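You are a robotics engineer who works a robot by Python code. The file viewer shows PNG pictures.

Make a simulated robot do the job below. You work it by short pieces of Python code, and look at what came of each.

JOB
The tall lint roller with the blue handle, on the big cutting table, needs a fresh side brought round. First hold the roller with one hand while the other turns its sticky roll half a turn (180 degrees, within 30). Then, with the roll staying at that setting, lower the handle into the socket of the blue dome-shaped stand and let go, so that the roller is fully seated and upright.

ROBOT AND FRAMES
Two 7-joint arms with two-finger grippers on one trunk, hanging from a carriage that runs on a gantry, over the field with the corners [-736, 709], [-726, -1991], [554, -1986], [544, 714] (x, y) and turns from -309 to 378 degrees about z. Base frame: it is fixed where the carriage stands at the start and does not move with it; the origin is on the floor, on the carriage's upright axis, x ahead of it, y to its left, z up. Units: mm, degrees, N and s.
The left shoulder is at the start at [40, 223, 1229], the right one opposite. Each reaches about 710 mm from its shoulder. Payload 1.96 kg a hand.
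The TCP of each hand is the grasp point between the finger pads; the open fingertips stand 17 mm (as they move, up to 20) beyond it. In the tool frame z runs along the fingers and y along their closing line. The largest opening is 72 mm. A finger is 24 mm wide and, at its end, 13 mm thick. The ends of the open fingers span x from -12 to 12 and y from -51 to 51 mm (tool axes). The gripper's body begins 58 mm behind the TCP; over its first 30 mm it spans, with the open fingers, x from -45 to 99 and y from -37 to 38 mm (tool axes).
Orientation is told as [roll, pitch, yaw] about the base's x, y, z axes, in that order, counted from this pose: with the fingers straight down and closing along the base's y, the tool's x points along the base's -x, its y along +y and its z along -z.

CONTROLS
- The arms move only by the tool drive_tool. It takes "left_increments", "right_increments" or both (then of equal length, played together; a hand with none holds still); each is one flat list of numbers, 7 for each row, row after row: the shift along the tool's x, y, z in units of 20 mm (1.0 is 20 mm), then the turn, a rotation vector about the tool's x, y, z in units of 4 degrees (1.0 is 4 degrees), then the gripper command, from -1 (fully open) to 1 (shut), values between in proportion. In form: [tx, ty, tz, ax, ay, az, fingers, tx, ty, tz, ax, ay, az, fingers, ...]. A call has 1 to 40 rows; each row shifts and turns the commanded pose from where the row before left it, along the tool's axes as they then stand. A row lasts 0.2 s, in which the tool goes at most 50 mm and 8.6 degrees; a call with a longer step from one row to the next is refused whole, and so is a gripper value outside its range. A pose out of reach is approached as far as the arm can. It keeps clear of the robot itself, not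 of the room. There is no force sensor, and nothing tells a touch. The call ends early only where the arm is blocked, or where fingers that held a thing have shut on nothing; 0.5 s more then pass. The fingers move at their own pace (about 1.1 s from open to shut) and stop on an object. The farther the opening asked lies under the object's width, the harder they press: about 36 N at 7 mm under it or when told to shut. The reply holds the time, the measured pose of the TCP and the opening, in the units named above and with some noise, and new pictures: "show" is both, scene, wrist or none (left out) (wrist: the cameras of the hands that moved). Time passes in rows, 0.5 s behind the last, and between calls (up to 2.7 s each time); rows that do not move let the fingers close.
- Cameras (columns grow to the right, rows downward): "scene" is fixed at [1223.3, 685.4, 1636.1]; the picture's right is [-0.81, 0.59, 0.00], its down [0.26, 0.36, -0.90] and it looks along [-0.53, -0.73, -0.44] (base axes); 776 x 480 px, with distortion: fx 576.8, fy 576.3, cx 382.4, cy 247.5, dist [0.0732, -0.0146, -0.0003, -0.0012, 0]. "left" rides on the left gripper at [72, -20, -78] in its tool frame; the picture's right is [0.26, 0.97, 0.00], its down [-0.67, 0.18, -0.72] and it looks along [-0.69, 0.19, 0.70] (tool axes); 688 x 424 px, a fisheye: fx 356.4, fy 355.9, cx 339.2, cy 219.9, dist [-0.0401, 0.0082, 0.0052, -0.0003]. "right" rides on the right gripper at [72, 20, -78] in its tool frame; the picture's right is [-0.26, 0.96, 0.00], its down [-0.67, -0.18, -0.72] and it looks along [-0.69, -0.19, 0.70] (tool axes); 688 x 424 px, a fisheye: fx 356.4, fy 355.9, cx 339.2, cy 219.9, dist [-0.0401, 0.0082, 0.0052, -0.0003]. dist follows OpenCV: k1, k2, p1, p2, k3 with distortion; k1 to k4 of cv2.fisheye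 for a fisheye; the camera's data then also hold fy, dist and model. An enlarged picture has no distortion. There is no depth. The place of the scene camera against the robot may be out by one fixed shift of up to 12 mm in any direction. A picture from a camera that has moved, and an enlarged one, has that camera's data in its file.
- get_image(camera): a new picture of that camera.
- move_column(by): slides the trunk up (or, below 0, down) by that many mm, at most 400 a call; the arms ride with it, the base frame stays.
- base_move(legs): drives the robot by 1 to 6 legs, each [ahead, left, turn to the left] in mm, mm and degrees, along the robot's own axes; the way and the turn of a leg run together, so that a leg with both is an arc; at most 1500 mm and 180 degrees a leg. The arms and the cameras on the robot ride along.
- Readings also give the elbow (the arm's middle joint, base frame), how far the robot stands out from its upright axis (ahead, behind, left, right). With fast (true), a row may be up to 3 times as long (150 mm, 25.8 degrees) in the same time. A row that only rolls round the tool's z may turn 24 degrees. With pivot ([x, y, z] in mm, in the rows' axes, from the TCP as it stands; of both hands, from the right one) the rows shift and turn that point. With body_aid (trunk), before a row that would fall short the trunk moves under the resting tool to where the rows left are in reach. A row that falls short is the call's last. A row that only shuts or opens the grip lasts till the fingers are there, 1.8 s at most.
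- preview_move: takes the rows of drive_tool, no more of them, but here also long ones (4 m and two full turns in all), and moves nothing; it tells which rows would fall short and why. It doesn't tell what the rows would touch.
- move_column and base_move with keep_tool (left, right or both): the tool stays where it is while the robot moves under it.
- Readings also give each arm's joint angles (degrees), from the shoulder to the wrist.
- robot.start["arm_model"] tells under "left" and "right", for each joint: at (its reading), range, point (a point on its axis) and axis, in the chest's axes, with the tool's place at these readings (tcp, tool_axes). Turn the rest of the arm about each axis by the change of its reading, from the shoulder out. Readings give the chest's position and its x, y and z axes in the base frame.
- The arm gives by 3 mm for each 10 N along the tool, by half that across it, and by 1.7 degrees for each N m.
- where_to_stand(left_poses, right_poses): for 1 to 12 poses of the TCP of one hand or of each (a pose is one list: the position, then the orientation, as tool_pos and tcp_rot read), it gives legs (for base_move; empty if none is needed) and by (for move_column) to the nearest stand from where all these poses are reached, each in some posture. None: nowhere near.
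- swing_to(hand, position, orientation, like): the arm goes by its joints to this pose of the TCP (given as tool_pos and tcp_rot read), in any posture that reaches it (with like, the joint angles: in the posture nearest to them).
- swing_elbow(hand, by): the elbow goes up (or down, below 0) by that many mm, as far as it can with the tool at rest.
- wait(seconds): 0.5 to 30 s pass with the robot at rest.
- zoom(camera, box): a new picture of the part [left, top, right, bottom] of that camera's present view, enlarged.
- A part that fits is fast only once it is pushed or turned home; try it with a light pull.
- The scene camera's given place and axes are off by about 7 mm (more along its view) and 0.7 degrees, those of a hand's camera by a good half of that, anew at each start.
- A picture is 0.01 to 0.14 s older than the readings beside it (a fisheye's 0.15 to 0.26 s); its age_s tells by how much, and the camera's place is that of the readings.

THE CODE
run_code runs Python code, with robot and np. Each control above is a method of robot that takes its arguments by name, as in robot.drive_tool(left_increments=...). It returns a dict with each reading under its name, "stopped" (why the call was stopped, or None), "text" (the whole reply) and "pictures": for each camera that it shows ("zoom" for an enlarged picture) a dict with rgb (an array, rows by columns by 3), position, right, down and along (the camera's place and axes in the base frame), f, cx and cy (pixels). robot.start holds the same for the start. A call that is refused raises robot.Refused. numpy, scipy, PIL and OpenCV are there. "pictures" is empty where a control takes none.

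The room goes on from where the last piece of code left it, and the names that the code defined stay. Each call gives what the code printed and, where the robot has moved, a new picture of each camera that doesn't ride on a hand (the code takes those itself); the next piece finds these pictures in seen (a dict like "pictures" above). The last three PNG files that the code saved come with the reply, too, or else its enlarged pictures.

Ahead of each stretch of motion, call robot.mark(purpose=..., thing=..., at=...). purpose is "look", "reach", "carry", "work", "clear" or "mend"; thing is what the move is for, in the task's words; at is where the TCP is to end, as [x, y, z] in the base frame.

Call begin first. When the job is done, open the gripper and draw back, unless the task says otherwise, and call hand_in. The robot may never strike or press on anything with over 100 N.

Request:
begin()

```text
The code runs in /workdir/runs/start0.
clock: 0.0
left_tool_pos: [345.7, 307.2, 1267.3]
left_tcp_rot: [0.0, 0.0, 0.0]
left_opening: 71.8
left_joint angles: [167.2, -8.7, -37.4, 97.0, -51.3, -71.1, 13.9]
left_elbow: [120.5, 200.2, 1476.8]
right_tool_pos: [337.8, -380.7, 1267.8]
right_tcp_rot: [0.1, 0.0, -0.1]
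right_opening: 72.1
right_joint angles: [165.1, -1.5, -44.9, 92.4, -44.1, -73.4, -0.8]
right_elbow: [127.1, -235.3, 1473.8]
trunk travel left (down, up): [-632.0, 208.0]
robot x, y, heading: [-0.9, 0.0, 0.1]
stands out: [392.0, 94.0, 366.0, 432.0]
chest position: [-0.7, -0.7, 1228.6]
chest axes: [[1.0, 0.0, 0.0], [0.0, 1.0, 0.0], [0.0, 0.0, 1.0]]
at 0 s; pictures: scene
```

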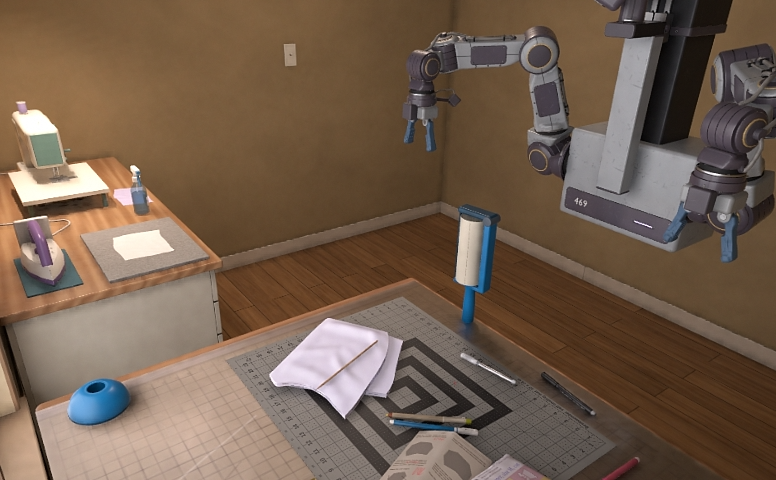

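```python
from PIL import Image
print(robot.start.keys())
for k,v in robot.start.items():
    if k!='pictures': print(k, v)
def save(p,name):
    Image.fromarray(p['rgb']).save(name)
z1=robot.zoom(camera='scene',box=[420,190,540,340])
save(z1['pictures']['zoom'],'z1.png')
print({k:v for k,v in z1['pictures']['zoom'].items() if k!='rgb'}, z1['pictures']['zoom']['rgb'].shape)
L0=robot.get_image(camera='left');R0=robot.get_image(camera='right')
save(L0['pictures']['left'],'L0.png');save(R0['pictures']['right'],'R0.png')
print({k:v for k,v in L0['pictures']['left'].items() if k!='rgb'})
```

```text
dict_keys(['stopped', 'text', 'clock', 'left_tool_pos', 'left_tcp_rot', 'left_opening', 'left_joint angles', 'left_elbow', 'right_tool_pos', 'right_tcp_rot', 'right_opening', 'right_joint angles', 'right_elbow', 'trunk travel left (down, up)', 'robot x, y, heading', 'stands out', 'chest position', 'chest axes', 'pictures', 'arm_model'])
stopped None
text clock: 0.0
left_tool_pos: [345.7, 307.2, 1267.3]
left_tcp_rot: [0.0, 0.0, 0.0]
left_opening: 71.8
left_joint angles: [167.2, -8.7, -37.4, 97.0, -51.3, -71.1, 13.9]
left_elbow: [120.5, 200.2, 1476.8]
right_tool_pos: [337.8, -380.7, 1267.8]
right_tcp_rot: [0.1, 0.0, -0.1]
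right_opening: 72.1
right_joint angles: [165.1, -1.5, -44.9, 92.4, -44.1, -73.4, -0.8]
right_elbow: [127.1, -235.3, 1473.8]
trunk travel left (down, up): [-632.0, 208.0]
robot x, y, heading: [-0.9, 0.0, 0.1]
stands out: [392.0, 94.0, 366.0, 432.0]
chest position: [-0.7, -0.7, 1228.6]
chest axes: [[1.0, 0.0, 0.0], [0.0, 1.0, 0.0], [0.0, 0.0, 1.0]]
clock 0.0
left_tool_pos [345.7, 307.2, 1267.3]
left_tcp_rot [0.0, 0.0, 0.0]
left_opening 71.8
left_joint angles [167.2, -8.7, -37.4, 97.0, -51.3, -71.1, 13.9]
left_elbow [120.5, 200.2, 1476.8]
right_tool_pos [337.8, -380.7, 1267.8]
right_tcp_rot [0.1, 0.0, -0.1]
right_opening 72.1
right_joint angles [165.1, -1.5, -44.9, 92.4, -44.1, -73.4, -0.8]
right_elbow [127.1, -235.3, 1473.8]
trunk travel left (down, up) [-632.0, 208.0]
robot x, y, heading [-0.9, 0.0, 0.1]
stands out [392.0, 94.0, 366.0, 432.0]
chest position [-0.7, -0.7, 1228.6]
chest axes [[1.0, 0.0, 0.0], [0.0, 1.0, 0.0], [0.0, 0.0, 1.0]]
arm_model {'left': {'at': [167.2, -8.74, -37.44, 97.0, -51.27, -71.13, 13.9], 'range': [[-66.0, 170.0], [-23.0, 147.0], [-147.0, 147.0], [2.0, 144.0], [-84.0, 84.0], [-115.0, 115.0], [-172.0, 172.0]], 'point': [[40.0, 157.9, 0.0], [40.0, 222.7, 0.0], [57.1, 210.8, 75.4], [119.1, 199.8, 248.8], [283.3, 323.1, 233.7], [347.1, 307.3, 211.3], [347.1, 307.3, 156.3]], 'axis': [[0.0, -1.0, 0.0], [-0.9751, 0.0, 0.2216], [-0.219, 0.1519, -0.9638], [-0.5661, 0.7848, 0.2524], [0.3142, -0.0776, 0.9462], [-0.2403, -0.9707, 0.0002], [0.0003, 0.0001, 1.0]], 'slides': [False, False, False, False, False, False, False], 'tcp': [347.0, 307.3, 38.3], 'tool_axes': [[-1.0, 0.0001, 0.0003], [0.0001, 1.0, -0.0001], [-0.0003, -0.0001, -1.0]]}, 'right': {'at': [165.1, -1.49, -44.85, 92.44, -44.05, -73.37, -0.84], 'range': [[-66.0, 170.0], [-23.0, 147.0], [-147.0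, 147.0], [2.0, 144.0], [-84.0, 84.0], [-115.0, 115.0], [-172.0, 172.0]], 'point': [[40.0, -157.9, 0.0], [40.0, -222.7, 0.0], [60.1, -220.6, 75.5], [126.1, -235.5, 247.2], [272.4, -379.5, 231.9], [338.9, -380.5, 212.0], [338.9, -380.5, 157.0]], 'axis': [[0.0, -1.0, 0.0], [0.9664, 0.0, -0.2572], [0.2571, 0.0261, 0.966], [0.6768, 0.7087, -0.1992], [-0.2862, 0.0039, -0.9582], [-0.0149, -0.9999, 0.0003], [0.0, -0.0003, -1.0]], 'slides': [False, False, False, False, False, False, False], 'tcp': [338.9, -380.6, 39.0], 'tool_axes': [[-1.0, 0.0003, 0.0], [0.0003, 1.0, -0.0003], [0.0, -0.0003, -1.0]]}}
{'position': array([1223.3,  685.4, 1636.1]), 'right': array([-0.8088,  0.588 ,  0.    ]), 'down': array([ 0.2593,  0.3567, -0.8975]), 'along': array([-0.5278, -0.7259, -0.441 ]), 'f': 1851.0, 'cx': 75.9, 'cy': 184.4, 'age_s': 0.097} (481, 776, 3)
{'position': array([ 276. ,  287.6, 1345.4]), 'right': array([-2.610e-01,  9.653e-01, -1.000e-04]), 'down': array([0.6744, 0.1824, 0.7156]), 'along': array([ 0.6908,  0.1867, -0.6986]), 'f': 356.4, 'cx': 339.2, 'cy': 219.9, 'fy': 355.9, 'dist': array([-0.0401,  0.0082,  0.0052, -0.0003]), 'model': 'fisheye', 'age_s': 0.197}
at 0 s; pictures: z1.png, L0.png, R0.png
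```

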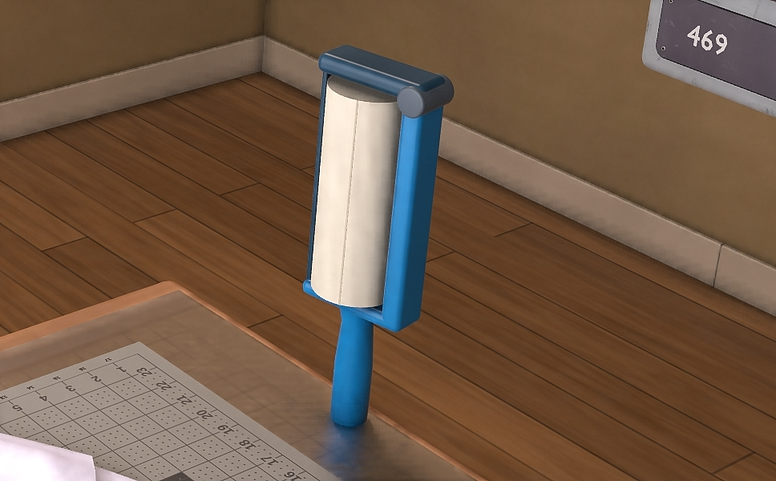

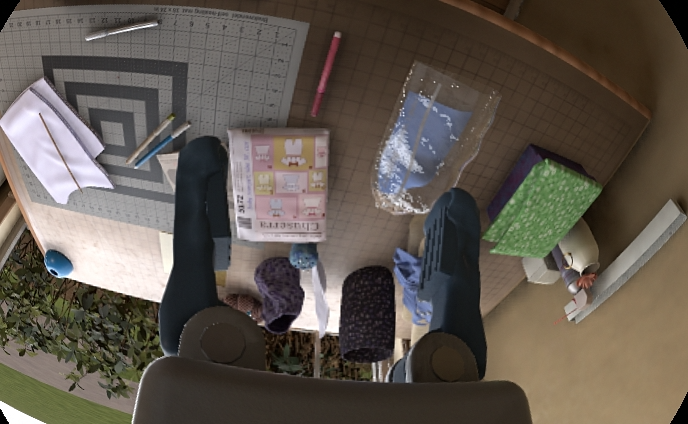

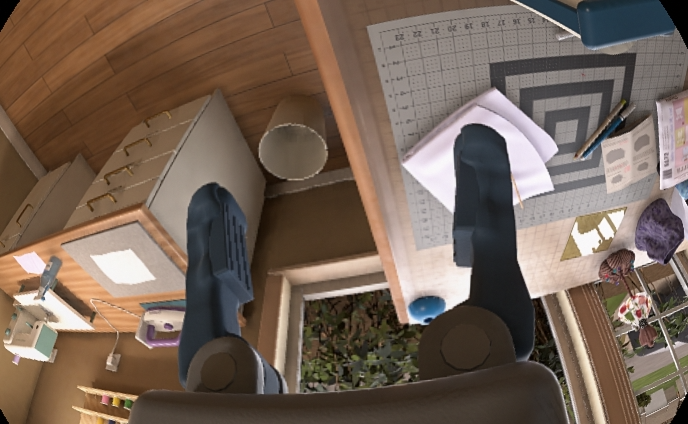

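```python
import cv2
def zoom(cam,box,name):
    z=robot.zoom(camera=cam,box=box)['pictures']['zoom']; save(z,name); return z
za=zoom('scene',[440,195,520,255],'za.png')
zb=zoom('scene',[435,265,515,335],'zb.png')
zc=zoom('scene',[50,365,150,435],'zc.png')
for z in (za,zb,zc): print({k:v for k,v in z.items() if k!='rgb'})
```

```text
{'position': array([1223.3,  685.4, 1636.1]), 'right': array([-0.8088,  0.588 ,  0.    ]), 'down': array([ 0.2593,  0.3567, -0.8975]), 'along': array([-0.5278, -0.7259, -0.441 ]), 'f': 4621.3, 'cx': -392.3, 'cy': 420.5, 'age_s': 0.097}
{'position': array([1223.3,  685.4, 1636.1]), 'right': array([-0.8088,  0.588 ,  0.    ]), 'down': array([ 0.2593,  0.3567, -0.8975]), 'along': array([-0.5278, -0.7259, -0.441 ]), 'f': 3966.6, 'cx': -247.2, 'cy': -120.0, 'age_s': 0.097}
{'position': array([1223.3,  685.4, 1636.1]), 'right': array([-0.8088,  0.588 ,  0.    ]), 'down': array([ 0.2593,  0.3567, -0.8975]), 'along': array([-0.5278, -0.7259, -0.441 ]), 'f': 3989.9, 'cx': 2296.9, 'cy': -793.8, 'age_s': 0.097}
at 0 s; pictures: za.png, zb.png, zc.png
```

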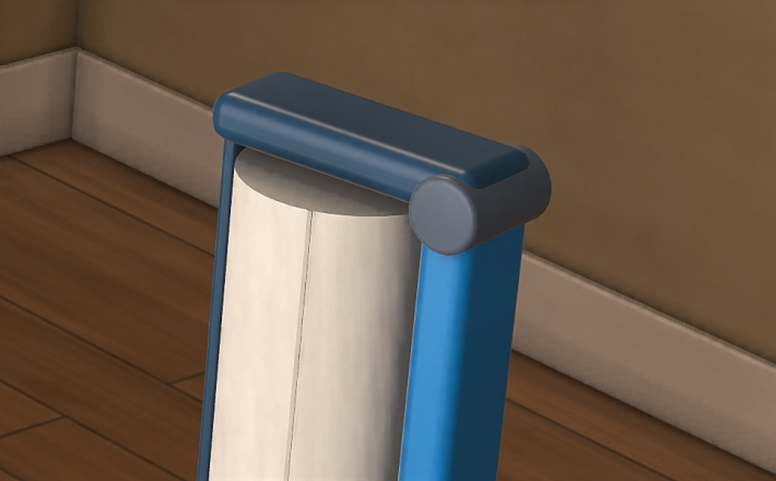

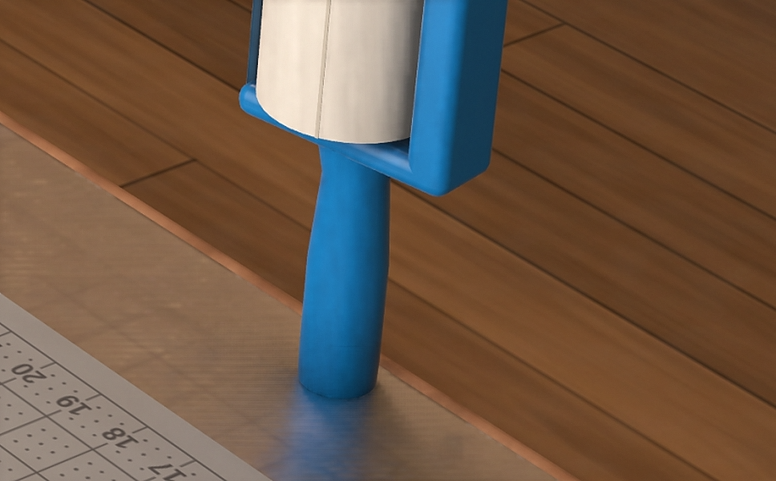

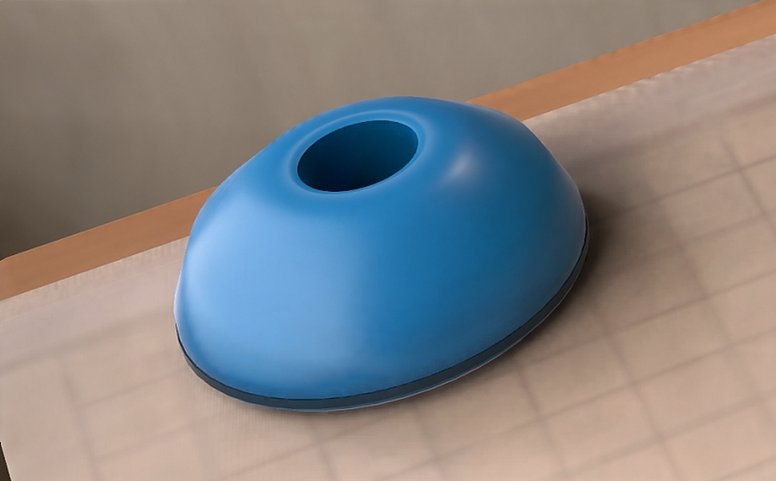

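```python
zd=zoom('right',[490,0,688,100],'zd.png')
ze=zoom('right',[390,280,470,340],'ze.png')
zf=zoom('left',[25,235,95,290],'zf.png')
for z in (zd,ze,zf): print({k:v for k,v in z.items() if k!='rgb'})
```

```text
{'position': array([ 268.2, -361.9, 1346.4]), 'right': array([ 2.627e-01,  9.649e-01, -9.000e-04]), 'down': array([ 0.6753, -0.1832,  0.7145]), 'along': array([ 0.6893, -0.1883, -0.6996]), 'f': 389.7, 'cx': -148.0, 'cy': 835.7, 'age_s': 0.197}
{'position': array([ 268.2, -361.9, 1346.4]), 'right': array([ 2.627e-01,  9.649e-01, -9.000e-04]), 'down': array([ 0.6753, -0.1832,  0.7145]), 'along': array([ 0.6893, -0.1883, -0.6996]), 'f': 2566.5, 'cx': -362.5, 'cy': -355.0, 'age_s': 0.197}
{'position': array([ 276. ,  287.6, 1345.4]), 'right': array([-2.610e-01,  9.653e-01, -1.000e-04]), 'down': array([0.6744, 0.1824, 0.7156]), 'along': array([ 0.6908,  0.1867, -0.6986]), 'f': 1489.3, 'cx': 1935.4, 'cy': 89.0, 'age_s': 0.197}
at 0 s; pictures: zd.png, ze.png, zf.png
```

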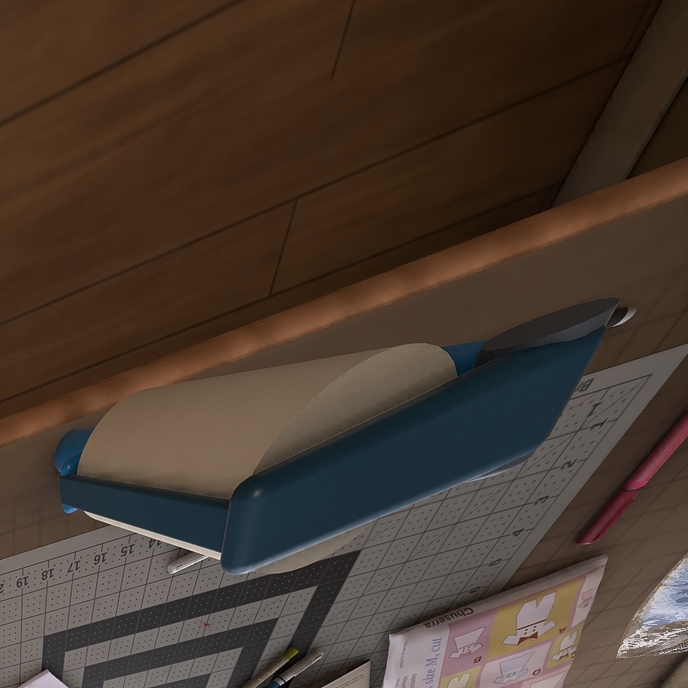

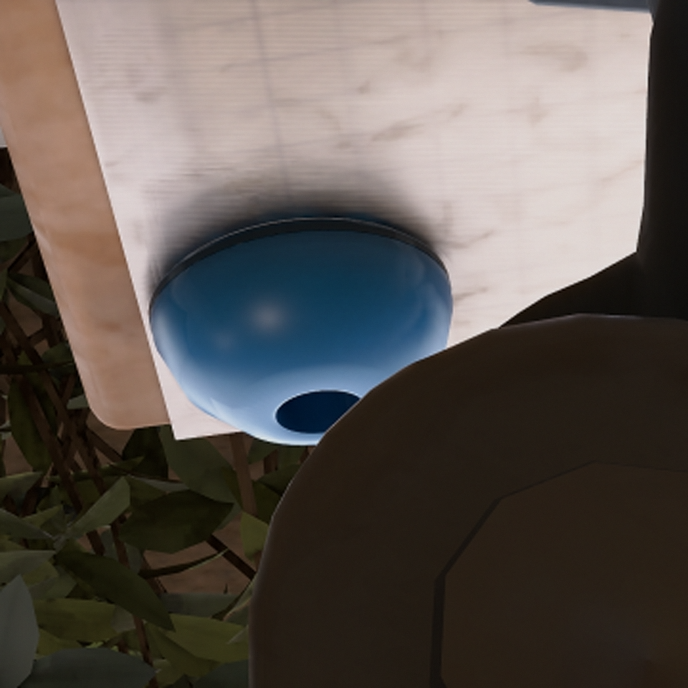

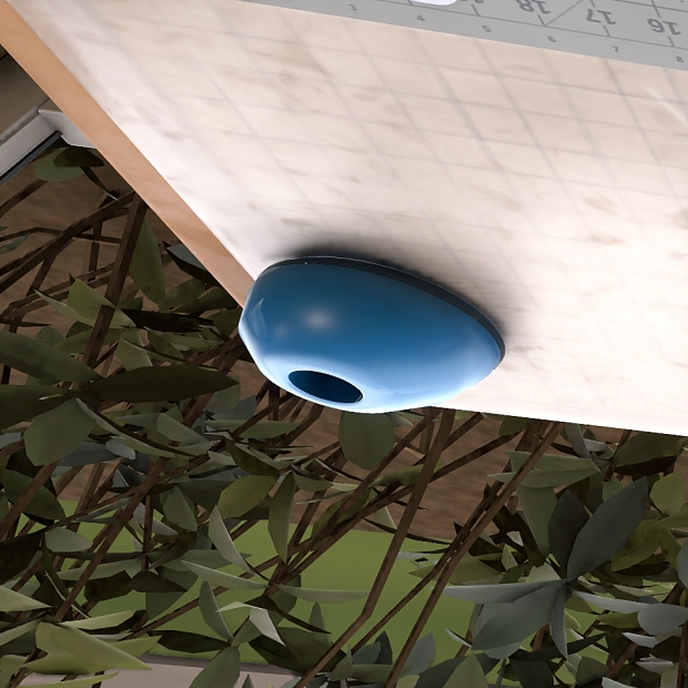

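```python
def ray(p,u,v):
    if p.get('model')=='fisheye':
        K=np.array([[p['f'],0,p['cx']],[0,p['fy'],p['cy']],[0,0,1]])
        x,y=cv2.fisheye.undistortPoints(np.array([[[u,v]]],float),K,np.array(p['dist']))[0,0]
    elif 'dist' in p:
        K=np.array([[p['f'],0,p['cx']],[0,p['fy'],p['cy']],[0,0,1]])
        x,y=cv2.undistortPoints(np.array([[[u,v]]],float),K,np.array(p['dist']))[0,0]
    else:
        x=(u-p['cx'])/p['f'];y=(v-p['cy'])/p['f']
    d=np.array(p['right'])*x+np.array(p['down'])*y+np.array(p['along'])
    return np.array(p['position'],float),d/np.linalg.norm(d)
def proj(p,X):
    X=np.atleast_2d(np.array(X,float))-np.array(p['position'])
    c=np.stack([X@p['right'],X@p['down'],X@p['along']],1)
    if 'dist' in p:
        K=np.array([[p['f'],0,p['cx']],[0,p['fy'],p['cy']],[0,0,1]])
        if p.get('model')=='fisheye':
            return cv2.fisheye.projectPoints(c[None],np.zeros(3),np.zeros(3),K,np.array(p['dist']))[0][0]
        return cv2.projectPoints(c,np.zeros(3),np.zeros(3),K,np.array(p['dist']))[0][:,0]
    return np.stack([c[:,0]/c[:,2]*p['f']+p['cx'],c[:,1]/c[:,2]*p['f']+p['cy']],1)
def tri(*rs):
    A=np.zeros((3,3));b=np.zeros(3)
    for o,d in rs:
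        M=np.eye(3)-np.outer(d,d);A+=M;b+=M@o
    X=np.linalg.solve(A,b)
    return X.round(1),[round(float(np.linalg.norm(np.cross(X-o,d))),1) for o,d in rs]
def onz(r,z):
    o,d=r;return (o+d*(z-o[2])/d[2]).round(1)
print('socket',tri(ray(zc,357,156),ray(ze,322,411),ray(zf,326,387)))
print('socket',tri(ray(zc,357,156),ray(ze,322,411)))
print('socket',tri(ray(ze,322,411),ray(zf,326,387)))
S0=robot.start['pictures']['scene']
print({k:v for k,v in S0.items() if k!='rgb'})
l0=L0['pictures']['left'];r0=R0['pictures']['right']
print('mat corner',tri(ray(S0,402,296),ray(r0,368,26)))
print('mat corner2',tri(ray(S0,615,445),ray(l0,309,24)))
print('mat corner3',tri(ray(S0,226,361),ray(r0,417,250)))
print('top bar corner (-x,-y)',tri(ray(za,278,73),ray(zd,245,488)))
print('top bar corner (+x,-y)',tri(ray(za,224,97),ray(zd,232,565)))
print('lower tip',tri(ray(zb,245,95),ray(zd,66,510)))
```

```text
socket (array([1141. , -350.2,  907.4]), [2.5, 3.0, 5.0])
socket (array([1141.7, -349.2,  904.7]), [0.6, 0.6])
socket (array([1134.5, -349. ,  911.4]), [3.3, 3.3])
{'position': array([1223.3,  685.4, 1636.1]), 'right': array([-0.8088,  0.588 ,  0.    ]), 'down': array([ 0.2593,  0.3567, -0.8975]), 'along': array([-0.5278, -0.7259, -0.441 ]), 'f': 576.8, 'cx': 382.4, 'cy': 247.5, 'fy': 576.3, 'dist': array([ 0.0732, -0.0146, -0.0003, -0.0012,  0.    ]), 'model': 'radial', 'age_s': 0.097}
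mat corner (array([ 400.5, -356.5,  839.7]), [0.4, 0.4])
mat corner2 (array([405.6, 281.7, 836.9]), [3.2, 3.2])
mat corner3 (array([ 892.7, -352.9,  851.2]), [0.9, 0.9])
top bar corner (-x,-y) (array([ 325.8, -212.7, 1133.3]), [2.3, 2.3])
top bar corner (+x,-y) (array([ 353.7, -206.9, 1134. ]), [1.5, 1.5])
lower tip (array([ 353.2, -209.6,  943.6]), [1.9, 1.9])
at 0 s; pictures: none, as the robot has not moved
```

```python
for z in (835,840,845): print(z,onz(ray(zb,339,380),z), onz(ray(zb,300,378),z),onz(ray(zb,378,382),z))
zg=zoom('scene',[445,200,515,330],'zg.png')
zh=zoom('right',[505,0,610,60],'zh.png')
zi=zoom('right',[560,0,688,75],'zi.png')
```

```text
835 [ 334.7 -173.4  835. ] [ 345.3 -182.7  835. ] [ 324.1 -164.1  835. ]
840 [ 340.3 -168.   840. ] [ 350.8 -177.3  840. ] [ 329.8 -158.8  840. ]
845 [ 345.8 -162.7  845. ] [ 356.3 -171.9  845. ] [ 335.4 -153.5  845. ]
at 0 s; pictures: zg.png, zh.png, zi.png
```

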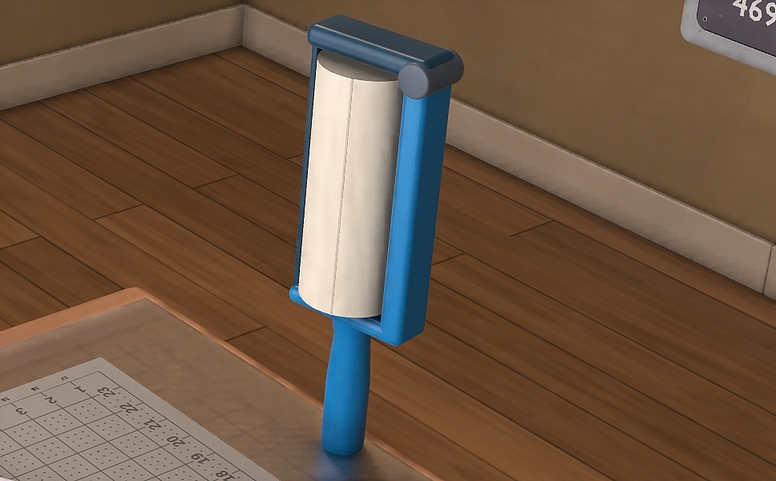

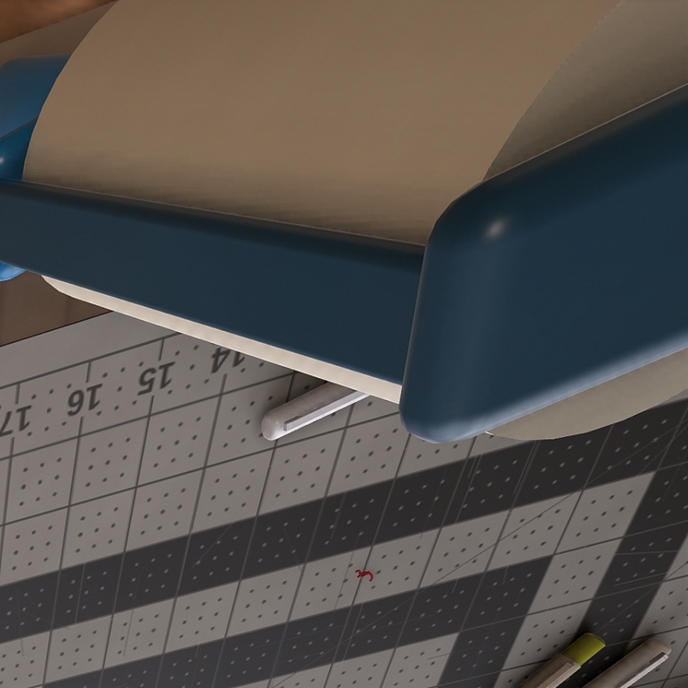

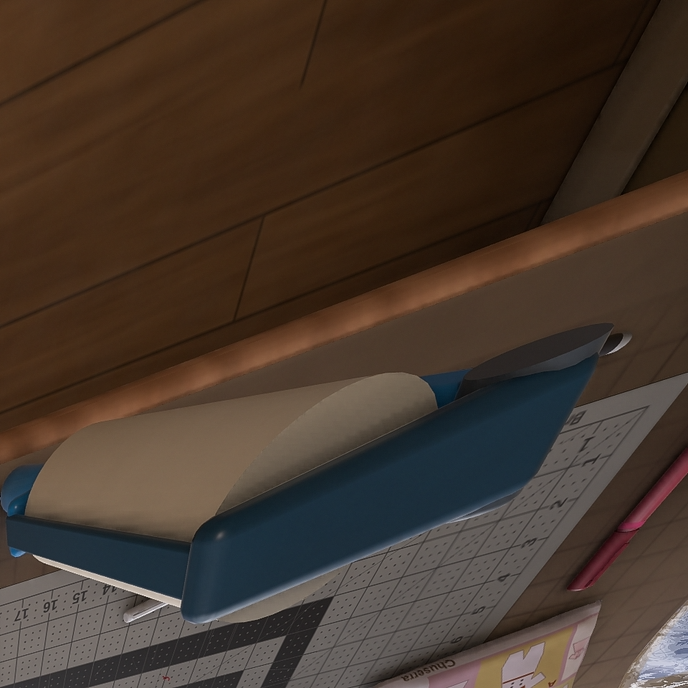

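```python
ax=np.array([340.,-168.])
def onplane(r,P,n):
    o,d=r;P=np.array(P,float);n=np.array(n,float);return (o+d*((P-o)@n)/(d@n)).round(1)
n=np.r_[S0['position'][:2]-ax,0];n/=np.linalg.norm(n);t=np.array([-n[1],n[0],0])
def lat(p,u,v):
    X=onplane(ray(p,u,v),[*ax,0],n);return round((X-np.r_[ax,0])@t,1),X[2]
for nm,p,pts in [('handle',zb,[(300,375),(378,380),(303,310),(385,310),(309,250),(389,250),(316,200),(389,200),(321,175),(389,180),(321,160),(319,146)]),
                 ('roll',zb,[(257,90),(259,40)]),('rolltop',za,[(235,170),(210,470)])]:
    print(nm,[lat(p,*q) for q in pts])
for x in (355,):
    print('front face',[tuple(onplane(ray(p,u,v),[x,0,0],[1,0,0])) for p,u,v in [(zb,412,165),(zb,440,195),(zb,445,150),(zb,240,100),(za,422,245),(za,465,260),(za,215,115),(za,235,100),(za,230,138),(za,470,175)]])
print('hinge',onplane(ray(za,441,214),[359,0,0],[1,0,0]),onplane(ray(za,441,175),[359,0,0],[1,0,0]))
print('socket rim',[tuple(onz(ray(zc,u,v),906)) for u,v in [(297,170),(418,141),(380,121),(335,191),(320,139),(395,175)]])
print('base rim',[tuple(onz(ray(zc,u,v),848)) for u,v in [(177,335),(230,398),(310,411),(440,380),(540,315),(589,235)]])
print('top bar from right cam',[tuple(onz(ray(zd,u,v),1137)) for u,v in [(258,492),(245,560),(600,335),(540,445)]])
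print('top bar from scene',[tuple(onz(ray(za,u,v),1137)) for u,v in [(278,73),(232,95),(522,152),(468,174)]])
print('table corner',onz(ray(zg,135,290),842),onz(ray(zg,440,480),842))
print('trunk bottom', [tuple(onplane(ray(S0,u,v),[x,0,0],[1,0,0])) for x in (90,120) for u,v in [(562,210),(672,252)]])
```

```text
handle [(np.float64(-14.3), np.float64(840.4)), (np.float64(13.6), np.float64(841.5)), (np.float64(-14.9), np.float64(868.1)), (np.float64(14.1), np.float64(871.3)), (np.float64(-14.3), np.float64(893.4)), (np.float64(13.8), np.float64(896.4)), (np.float64(-13.1), np.float64(914.2)), (np.float64(12.4), np.float64(916.8)), (np.float64(-12.0), np.float64(924.6)), (np.float64(11.8), np.float64(924.9)), (np.float64(-12.4), np.float64(930.6)), (np.float64(-13.4), np.float64(936.2))]
roll [(np.float64(-36.3), np.float64(956.6)), (np.float64(-36.7), np.float64(976.5))]
rolltop [(np.float64(-34.0), np.float64(1118.5)), (np.float64(-35.6), np.float64(1022.4))]
front face [(np.float64(355.0), np.float64(-127.5), np.float64(954.1)), (np.float64(355.0), np.float64(-113.7), np.float64(949.0)), (np.float64(355.0), np.float64(-113.2), np.float64(966.7)), (np.float64(355.0), np.float64(-212.8), np.float64(940.7)), (np.float64(355.0), np.float64(-126.3), np.float64(1116.6)), (np.float64(355.0), np.float64(-110.0), np.float64(1118.0)), (np.float64(355.0), np.float64(-210.9), np.float64(1127.2)), (np.float64(355.0), np.float64(-203.1), np.float64(1134.4)), (np.float64(355.0), np.float64(-204.1), np.float64(1122.3)), (np.float64(355.0), np.float64(-111.0), np.float64(1142.9))]
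hinge [ 359.  -116.6 1130.4] [ 359.  -117.8 1141.6]
socket rim [(np.float64(1157.0), np.float64(-351.8), np.float64(906.0)), (np.float64(1126.7), np.float64(-345.1), np.float64(906.0)), (np.float64(1133.3), np.float64(-360.6), np.float64(906.0)), (np.float64(1150.5), np.float64(-336.1), np.float64(906.0)), (np.float64(1148.8), np.float64(-362.2), np.float64(906.0)), (np.float64(1135.4), np.float64(-333.5), np.float64(906.0))]
base rim [(np.float64(1195.3), np.float64(-377.7), np.float64(848.0)), (np.float64(1188.4), np.float64(-341.5), np.float64(848.0)), (np.float64(1171.6), np.float64(-323.0), np.float64(848.0)), (np.float64(1139.4), np.float64(-314.6), np.float64(848.0)), (np.float64(1109.6), np.float64(-325.6), np.float64(848.0)), (np.float64(1088.8), np.float64(-352.6), np.float64(848.0))]
top bar from right cam [(np.float64(326.0), np.float64(-207.9), np.float64(1137.0)), (np.float64(350.9), np.float64(-203.1), np.float64(1137.0)), (np.float64(310.3), np.float64(-116.3), np.float64(1137.0)), (np.float64(338.5), np.float64(-110.9), np.float64(1137.0))]
top bar from scene [(np.float64(335.2), np.float64(-206.5), np.float64(1137.0)), (np.float64(357.5), np.float64(-201.9), np.float64(1137.0)), (np.float64(321.1), np.float64(-123.6), np.float64(1137.0)), (np.float64(344.5), np.float64(-121.4), np.float64(1137.0))]
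table corner [ 322.6 -414.4  842. ] [320.  -98.5 842. ]
trunk bottom [(np.float64(90.0), np.float64(-123.0), np.float64(1090.0)), (np.float64(90.0), np.float64(156.1), np.float64(1087.7)), (np.float64(120.0), np.float64(-101.6), np.float64(1104.5)), (np.float64(120.0), np.float64(170.1), np.float64(1102.2))]
at 0 s; pictures: none, as the robot has not moved
```

```python
np.set_printoptions(suppress=True,precision=2,linewidth=160,legacy='1.25')
from scipy.optimize import least_squares
def circ(P):
    P=np.array(P)[:,:2]
    s=least_squares(lambda q:np.linalg.norm(P-q[:2],axis=1)-q[2],[*P.mean(0),30]);return s.x.round(1),np.abs(s.fun).max().round(2)
pa=[(235,168),(250,189),(280,203),(313,211),(360,216),(405,214),(245,152)]
pd=[(255,470),(290,420),(330,380),(370,355),(415,343),(445,350),(457,372),(270,572),(300,568),(335,552),(352,537)]
for z in (1112,1116,1120,1124):
    print(z,circ([onz(ray(za,*q),z) for q in pa]),circ([onz(ray(zd,*q),z) for q in pd]), onz(ray(za,313,211),z))
pb=[(257,92),(266,113),(290,129),(319,139),(360,144),(390,142),(410,137)]
for z in (948,952,956,960):
    print(z,circ([onz(ray(zb,*q),z) for q in pb]), onz(ray(zb,319,139),z))
zj=zoom('scene',[450,275,495,305],'zj.png')
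zk=zoom('scene',[448,298,492,330],'zk.png')
zl=zoom('scene',[455,200,503,232],'zl.png')
```

```text
1112 (array([ 327.2, -183.2,   32.2]), 0.48) (array([ 335.1, -159.8,   36.7]), 1.02) [ 355.3 -168.6 1112. ]
1116 (array([ 334. , -176.6,   32. ]), 0.48) (array([ 333.9, -163.3,   36. ]), 1.01) [ 361.9 -162.1 1116. ]
1120 (array([ 340.8, -170. ,   31.7]), 0.5) (array([ 332.8, -166.7,   35.4]), 0.94) [ 368.5 -155.6 1120. ]
1124 (array([ 347.7, -163.3,   31.5]), 0.47) (array([ 331.6, -170.2,   34.8]), 0.93) [ 375.2 -149.1 1124. ]
948 (array([ 331.6, -181.7,   32.7]), 0.13) [ 360.7 -166.7  948. ]
952 (array([ 336.9, -176.6,   32.4]), 0.14) [ 365.7 -161.7  952. ]
956 (array([ 342. , -171.7,   32.4]), 0.12) [ 370.7 -156.8  956. ]
960 (array([ 347.2, -166.6,   32.1]), 0.13) [ 375.7 -151.8  960. ]
at 0 s; pictures: zj.png, zk.png, zl.png
```

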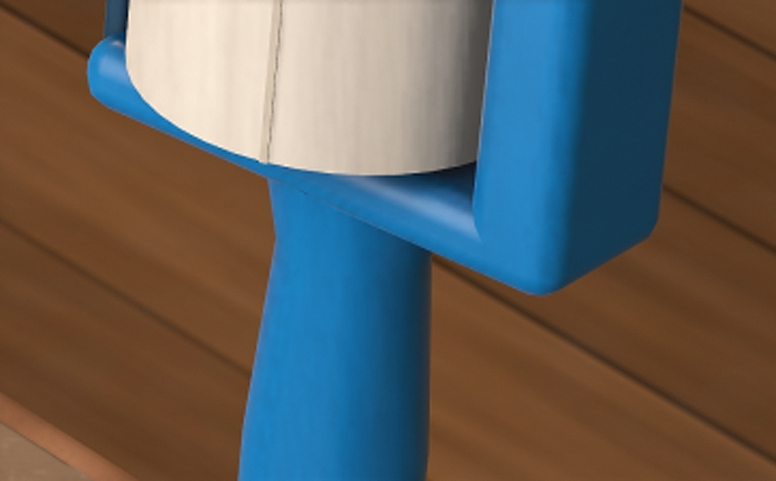

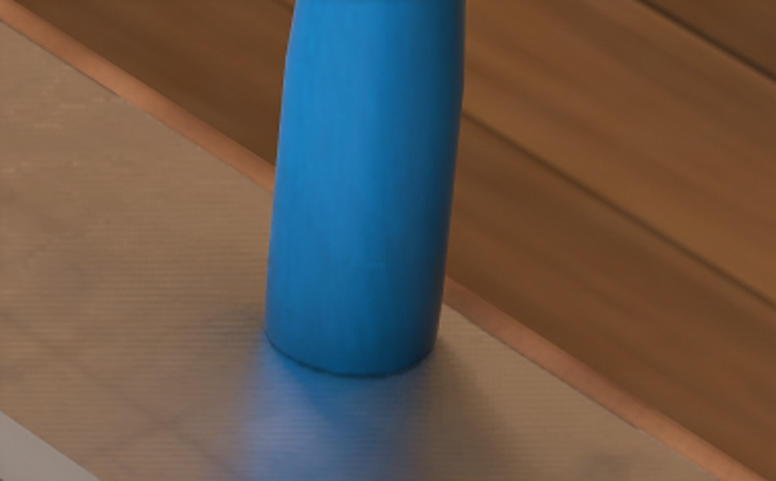

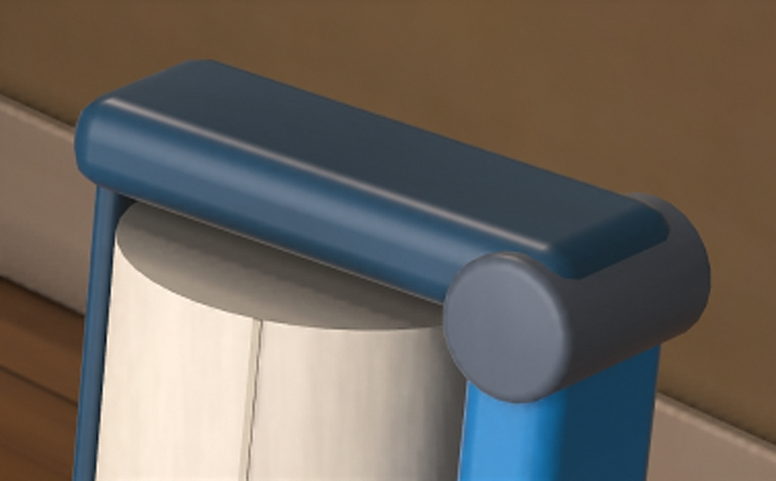

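```python
ms=zoom('scene',[340,280,630,480],'ms.png')
mr=zoom('right',[355,0,650,260],'mr.png')
ml=zoom('left',[30,0,330,235],'ml.png')
```

```text
at 0 s; pictures: ms.png, mr.png, ml.png
```

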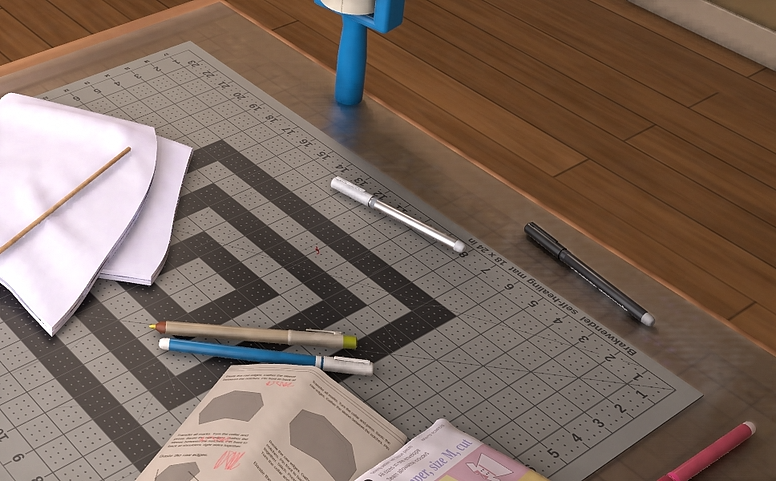

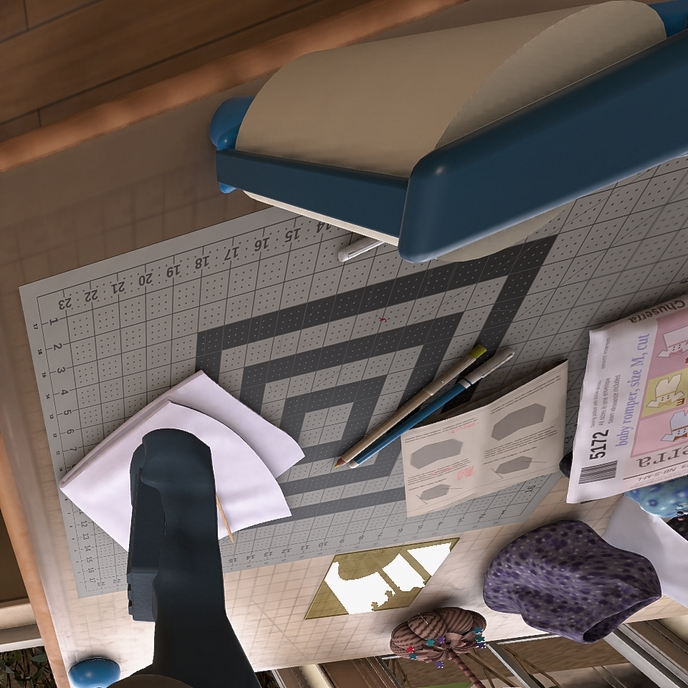

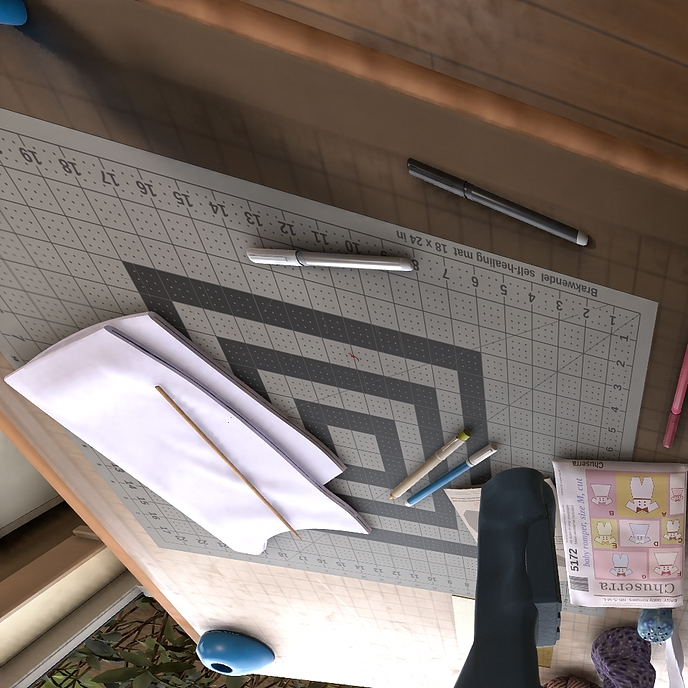

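```python
from scipy.spatial.transform import Rotation as Rot
# mat coordinates in inches: (a along the numbers 0..24, b 0..18)
obs={'s':(ms,[((18,3),(222,139)),((6,3),(456,317)),((16,5),(213,183)),((8,5),(368,305)),((14,7),(201,232)),((10,7),(280,294))]),
     'r':(mr,[((18,3),(196,333)),((6,3),(557,234)),((16,5),(243,367)),((8,5),(464,311)),((14,7),(284,396)),((10,7),(387,371))]),
     'l':(ml,[((18,3),(122,262)),((6,3),(480,352)),((16,5),(216,336)),((8,5),(438,388)),((14,7),(295,398)),((10,7),(397,421))])}
rect={}
SC=36
for k,(p,pts) in obs.items():
    A=np.array([[ (25-a)*SC,(b+1)*SC] for (a,b),_ in pts],float);B=np.array([q for _,q in pts],float)
    H,_=cv2.findHomography(A,B,0)
    rect[k]=(H,cv2.warpPerspective(p['rgb'],H,(26*SC,20*SC),flags=cv2.WARP_INVERSE_MAP|cv2.INTER_CUBIC))
    print(k,np.abs(cv2.perspectiveTransform(A[None],H)[0]-B).max())
lz=zoom('left',[20,0,200,30],'lz.png')
ms2=zoom('scene',[200,330,420,480],'ms2.png')
```

```text
s 0.7301873931700413
r 1.1808921910457002
l 0.8384811246591539
at 0 s; pictures: lz.png, ms2.png
```

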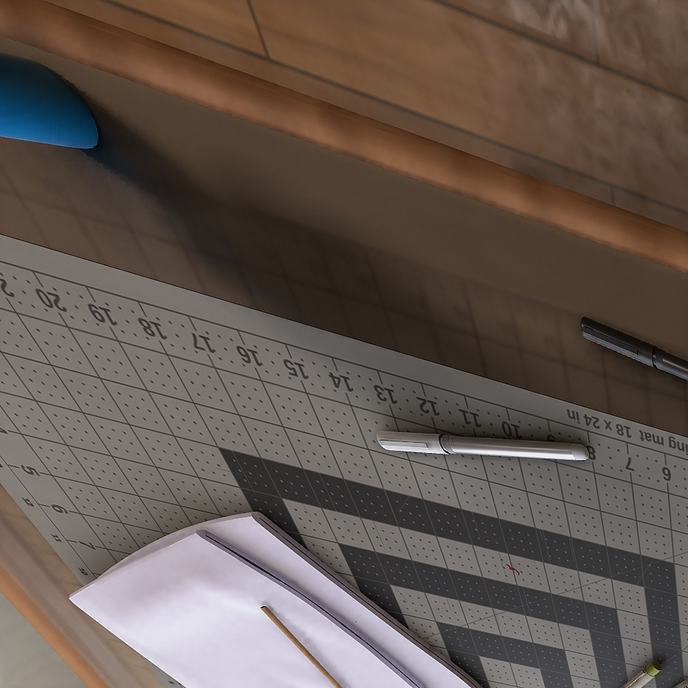

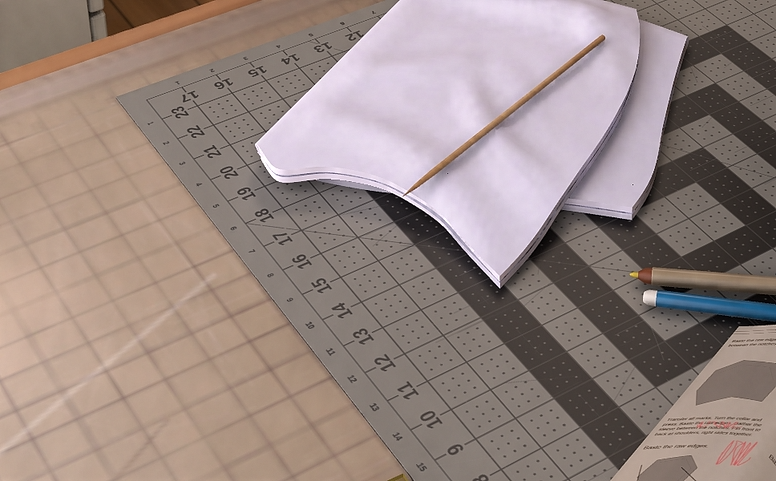

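```python
def corr(p,c):
    q=dict(p);Rm=np.stack([p['right'],p['down'],p['along']],1)
    q['position']=np.array(p['position'])+Rm@c[:3]
    R2=Rm@Rot.from_rotvec(np.radians(c[3:6])).as_matrix()
    q['right'],q['down'],q['along']=R2.T;return q
M=[]
for k,(p,pts) in obs.items():
    for (a,b),uv in pts: M.append((k,p,(a,b,0,0),uv))
M+=[('s',ms,(24,0,1,-1),(191,41)),('s',ms,(0,0,-1,-1),(703,396)),('s',ms,(0,0,0,0),(673,396)),('s',ms,(24,0,0,0),(188,50)),
    ('s',ms2,(24,18,1,1),(116,97)),('s',ms2,(24,18,0,0),(146,100)),
    ('r',mr,(24,0,1,-1),(19,287)),('r',mr,(24,0,0,0),(36,299)),('r',mr,(24,18,1,1),(79,598)),
    ('l',ml,(0,0,-1,-1),(658,302)),('l',ml,(0,0,0,0),(640,313)),('l',ml,(24,18,1,1),(136,545))]
PT=[('s',zc,0,(357.5,156)),('r',ze,0,(324,411)),('l',zf,0,(326,387))]
def unpack(x): return {'s':x[0:6],'r':x[6:12],'l':x[12:18]},x[18:24],x[24:].reshape(-1,3)
def matpt(m,q):
    a=q[0]+q[2]*m[5];b=q[1]+q[3]*m[5];c,s=np.cos(np.radians(m[3])),np.sin(np.radians(m[3]))
    X=b*m[4];Y=-a*m[4];return np.array([m[0]+c*X-s*Y,m[1]+s*X+c*Y,m[2]])
def res(x):
    C,m,P=unpack(x);r=[]
    for k,p,q,uv in M: r+=list((proj(corr(p,C[k]),matpt(m,q))[0]-uv)/0.9)
    for k,p,i,uv in PT: r+=list((proj(corr(p,C[k]),P[i])[0]-uv)/2.5)
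    r+=list(C['s'][:3]/[8,8,10])+list(C['s'][3:]/0.5)
    for k in 'rl': r+=list(C[k][:3]/3)+list(C[k][3:]/0.3)
    r.append((m[4]-25.4)/0.1)
    return np.array(r)
x0=np.r_[np.zeros(18),415,268,842,0,25.4,0.55,1141,-350,906]
sol=least_squares(res,x0);C,m,P=unpack(sol.x)
print(C,m,P,sol.cost,np.abs(sol.fun).max())
print(np.sqrt(np.diag(np.linalg.inv(sol.jac.T@sol.jac))))
cs=lambda p:corr(p,C['s']);cr=lambda p:corr(p,C['r']);cl=lambda p:corr(p,C['l'])
for z in (1116,1120,1124,1128,1132):
    print(z,circ([onz(ray(cs(za),*q),z) for q in pa]),circ([onz(ray(cr(zd),*q),z) for q in pd]))
ph=[(267,337),(285,358),(320,371),(360,376),(400,371),(425,358),(436,345)]
print('handle foot',circ([onz(ray(cs(zk),*q),m[2]-1) for q in ph]))
print([onz(ray(cl(lz),*q),m[2]-1) for q in [(98,140),(90,148),(95,120),(80,93)]])
```

```text
{'s': array([-3.86,  6.33, -2.86,  0.71,  0.27, -1.19]), 'r': array([ 5.35, -4.32,  6.2 ,  0.22, -0.24,  0.59]), 'l': array([-3.87,  2.49, -9.06,  0.05,  1.32,  1.06])} [410.94 274.54 854.1   -0.13  25.5    0.6 ] [[1136.23 -347.59  897.23]] 249.61550949351312 14.81215313189346
[4.63 3.35 4.42 0.11 0.18 0.1  2.51 2.42 2.34 0.14 0.2  0.17 2.38 2.42 2.35 0.17 0.16 0.17 2.5  2.51 3.   0.17 0.08 0.01 3.76 3.58 3.2 ]
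1116 (array([ 307.1, -203.4,   32.1]), 0.36) (array([ 336.2, -163.6,   35. ]), 0.9)
1120 (array([ 314.3, -196.4,   31.8]), 0.38) (array([ 335. , -167.1,   34.4]), 0.95)
1124 (array([ 321.5, -189.5,   31.6]), 0.35) (array([ 333.8, -170.6,   33.7]), 0.91)
1128 (array([ 328.6, -182.6,   31.3]), 0.38) (array([ 332.7, -174. ,   33.1]), 0.9)
1132 (array([ 335.9, -175.7,   31. ]), 0.35) (array([ 331.5, -177.5,   32.5]), 0.85)
handle foot (array([ 329. , -173. ,   14.5]), 0.44)
[array([ 340. , -162.2,  853.1]), array([ 344.5, -168.3,  853.1]), array([ 332.2, -158.7,  853.1]), array([ 323.4, -159.5,  853.1])]
at 0 s; pictures: none, as the robot has not moved
```

```python
r=sol.fun
for i,(k,p,q,uv) in enumerate(M): print(k,q,uv,r[2*i:2*i+2]*0.9)
print(r[2*len(M):2*len(M)+6]*2.5)
Image.fromarray(np.vstack([rect['s'][1],rect['r'][1]])).save('rect.png')
Image.fromarray(rect['l'][1]).save('rect2.png')
```

```text
s (18, 3, 0, 0) (222, 139) [-0.59  1.05]
s (6, 3, 0, 0) (456, 317) [-0.54  0.91]
s (16, 5, 0, 0) (213, 183) [-0.32  0.56]
s (8, 5, 0, 0) (368, 305) [-1.76  1.71]
s (14, 7, 0, 0) (201, 232) [ 2.05 -0.41]
s (10, 7, 0, 0) (280, 294) [-1.45  1.71]
r (18, 3, 0, 0) (196, 333) [ 0.7  -0.49]
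r (6, 3, 0, 0) (557, 234) [-0.48 -0.17]
r (16, 5, 0, 0) (243, 367) [0.17 0.11]
r (8, 5, 0, 0) (464, 311) [-1.14  0.02]
r (14, 7, 0, 0) (284, 396) [0.98 2.25]
r (10, 7, 0, 0) (387, 371) [-0.59  3.03]
l (18, 3, 0, 0) (122, 262) [-1.87 -2.73]
l (6, 3, 0, 0) (480, 352) [2.54 0.52]
l (16, 5, 0, 0) (216, 336) [-0.91 -0.82]
l (8, 5, 0, 0) (438, 388) [-1.68 -0.44]
l (14, 7, 0, 0) (295, 398) [-2.67 -1.06]
l (10, 7, 0, 0) (397, 421) [-2.52 -1.71]
s (24, 0, 1, -1) (191, 41) [ 0.23 -0.33]
s (0, 0, -1, -1) (703, 396) [0.47 0.46]
s (0, 0, 0, 0) (673, 396) [ 0.9  -3.39]
s (24, 0, 0, 0) (188, 50) [0.59 0.63]
s (24, 18, 1, 1) (116, 97) [ 0.22 -2.55]
s (24, 18, 0, 0) (146, 100) [ 0.47 -1.88]
r (24, 0, 1, -1) (19, 287) [-1.28 -2.  ]
r (24, 0, 0, 0) (36, 299) [ 0.43 -1.57]
r (24, 18, 1, 1) (79, 598) [-0.92  0.5 ]
l (0, 0, -1, -1) (658, 302) [0.54 1.26]
l (0, 0, 0, 0) (640, 313) [0.35 2.67]
l (24, 18, 1, 1) (136, 545) [13.33  2.47]
[ -0.91   7.91   6.57  -3.17 -15.46   3.03]
at 0 s; pictures: rect.png, rect2.png
```

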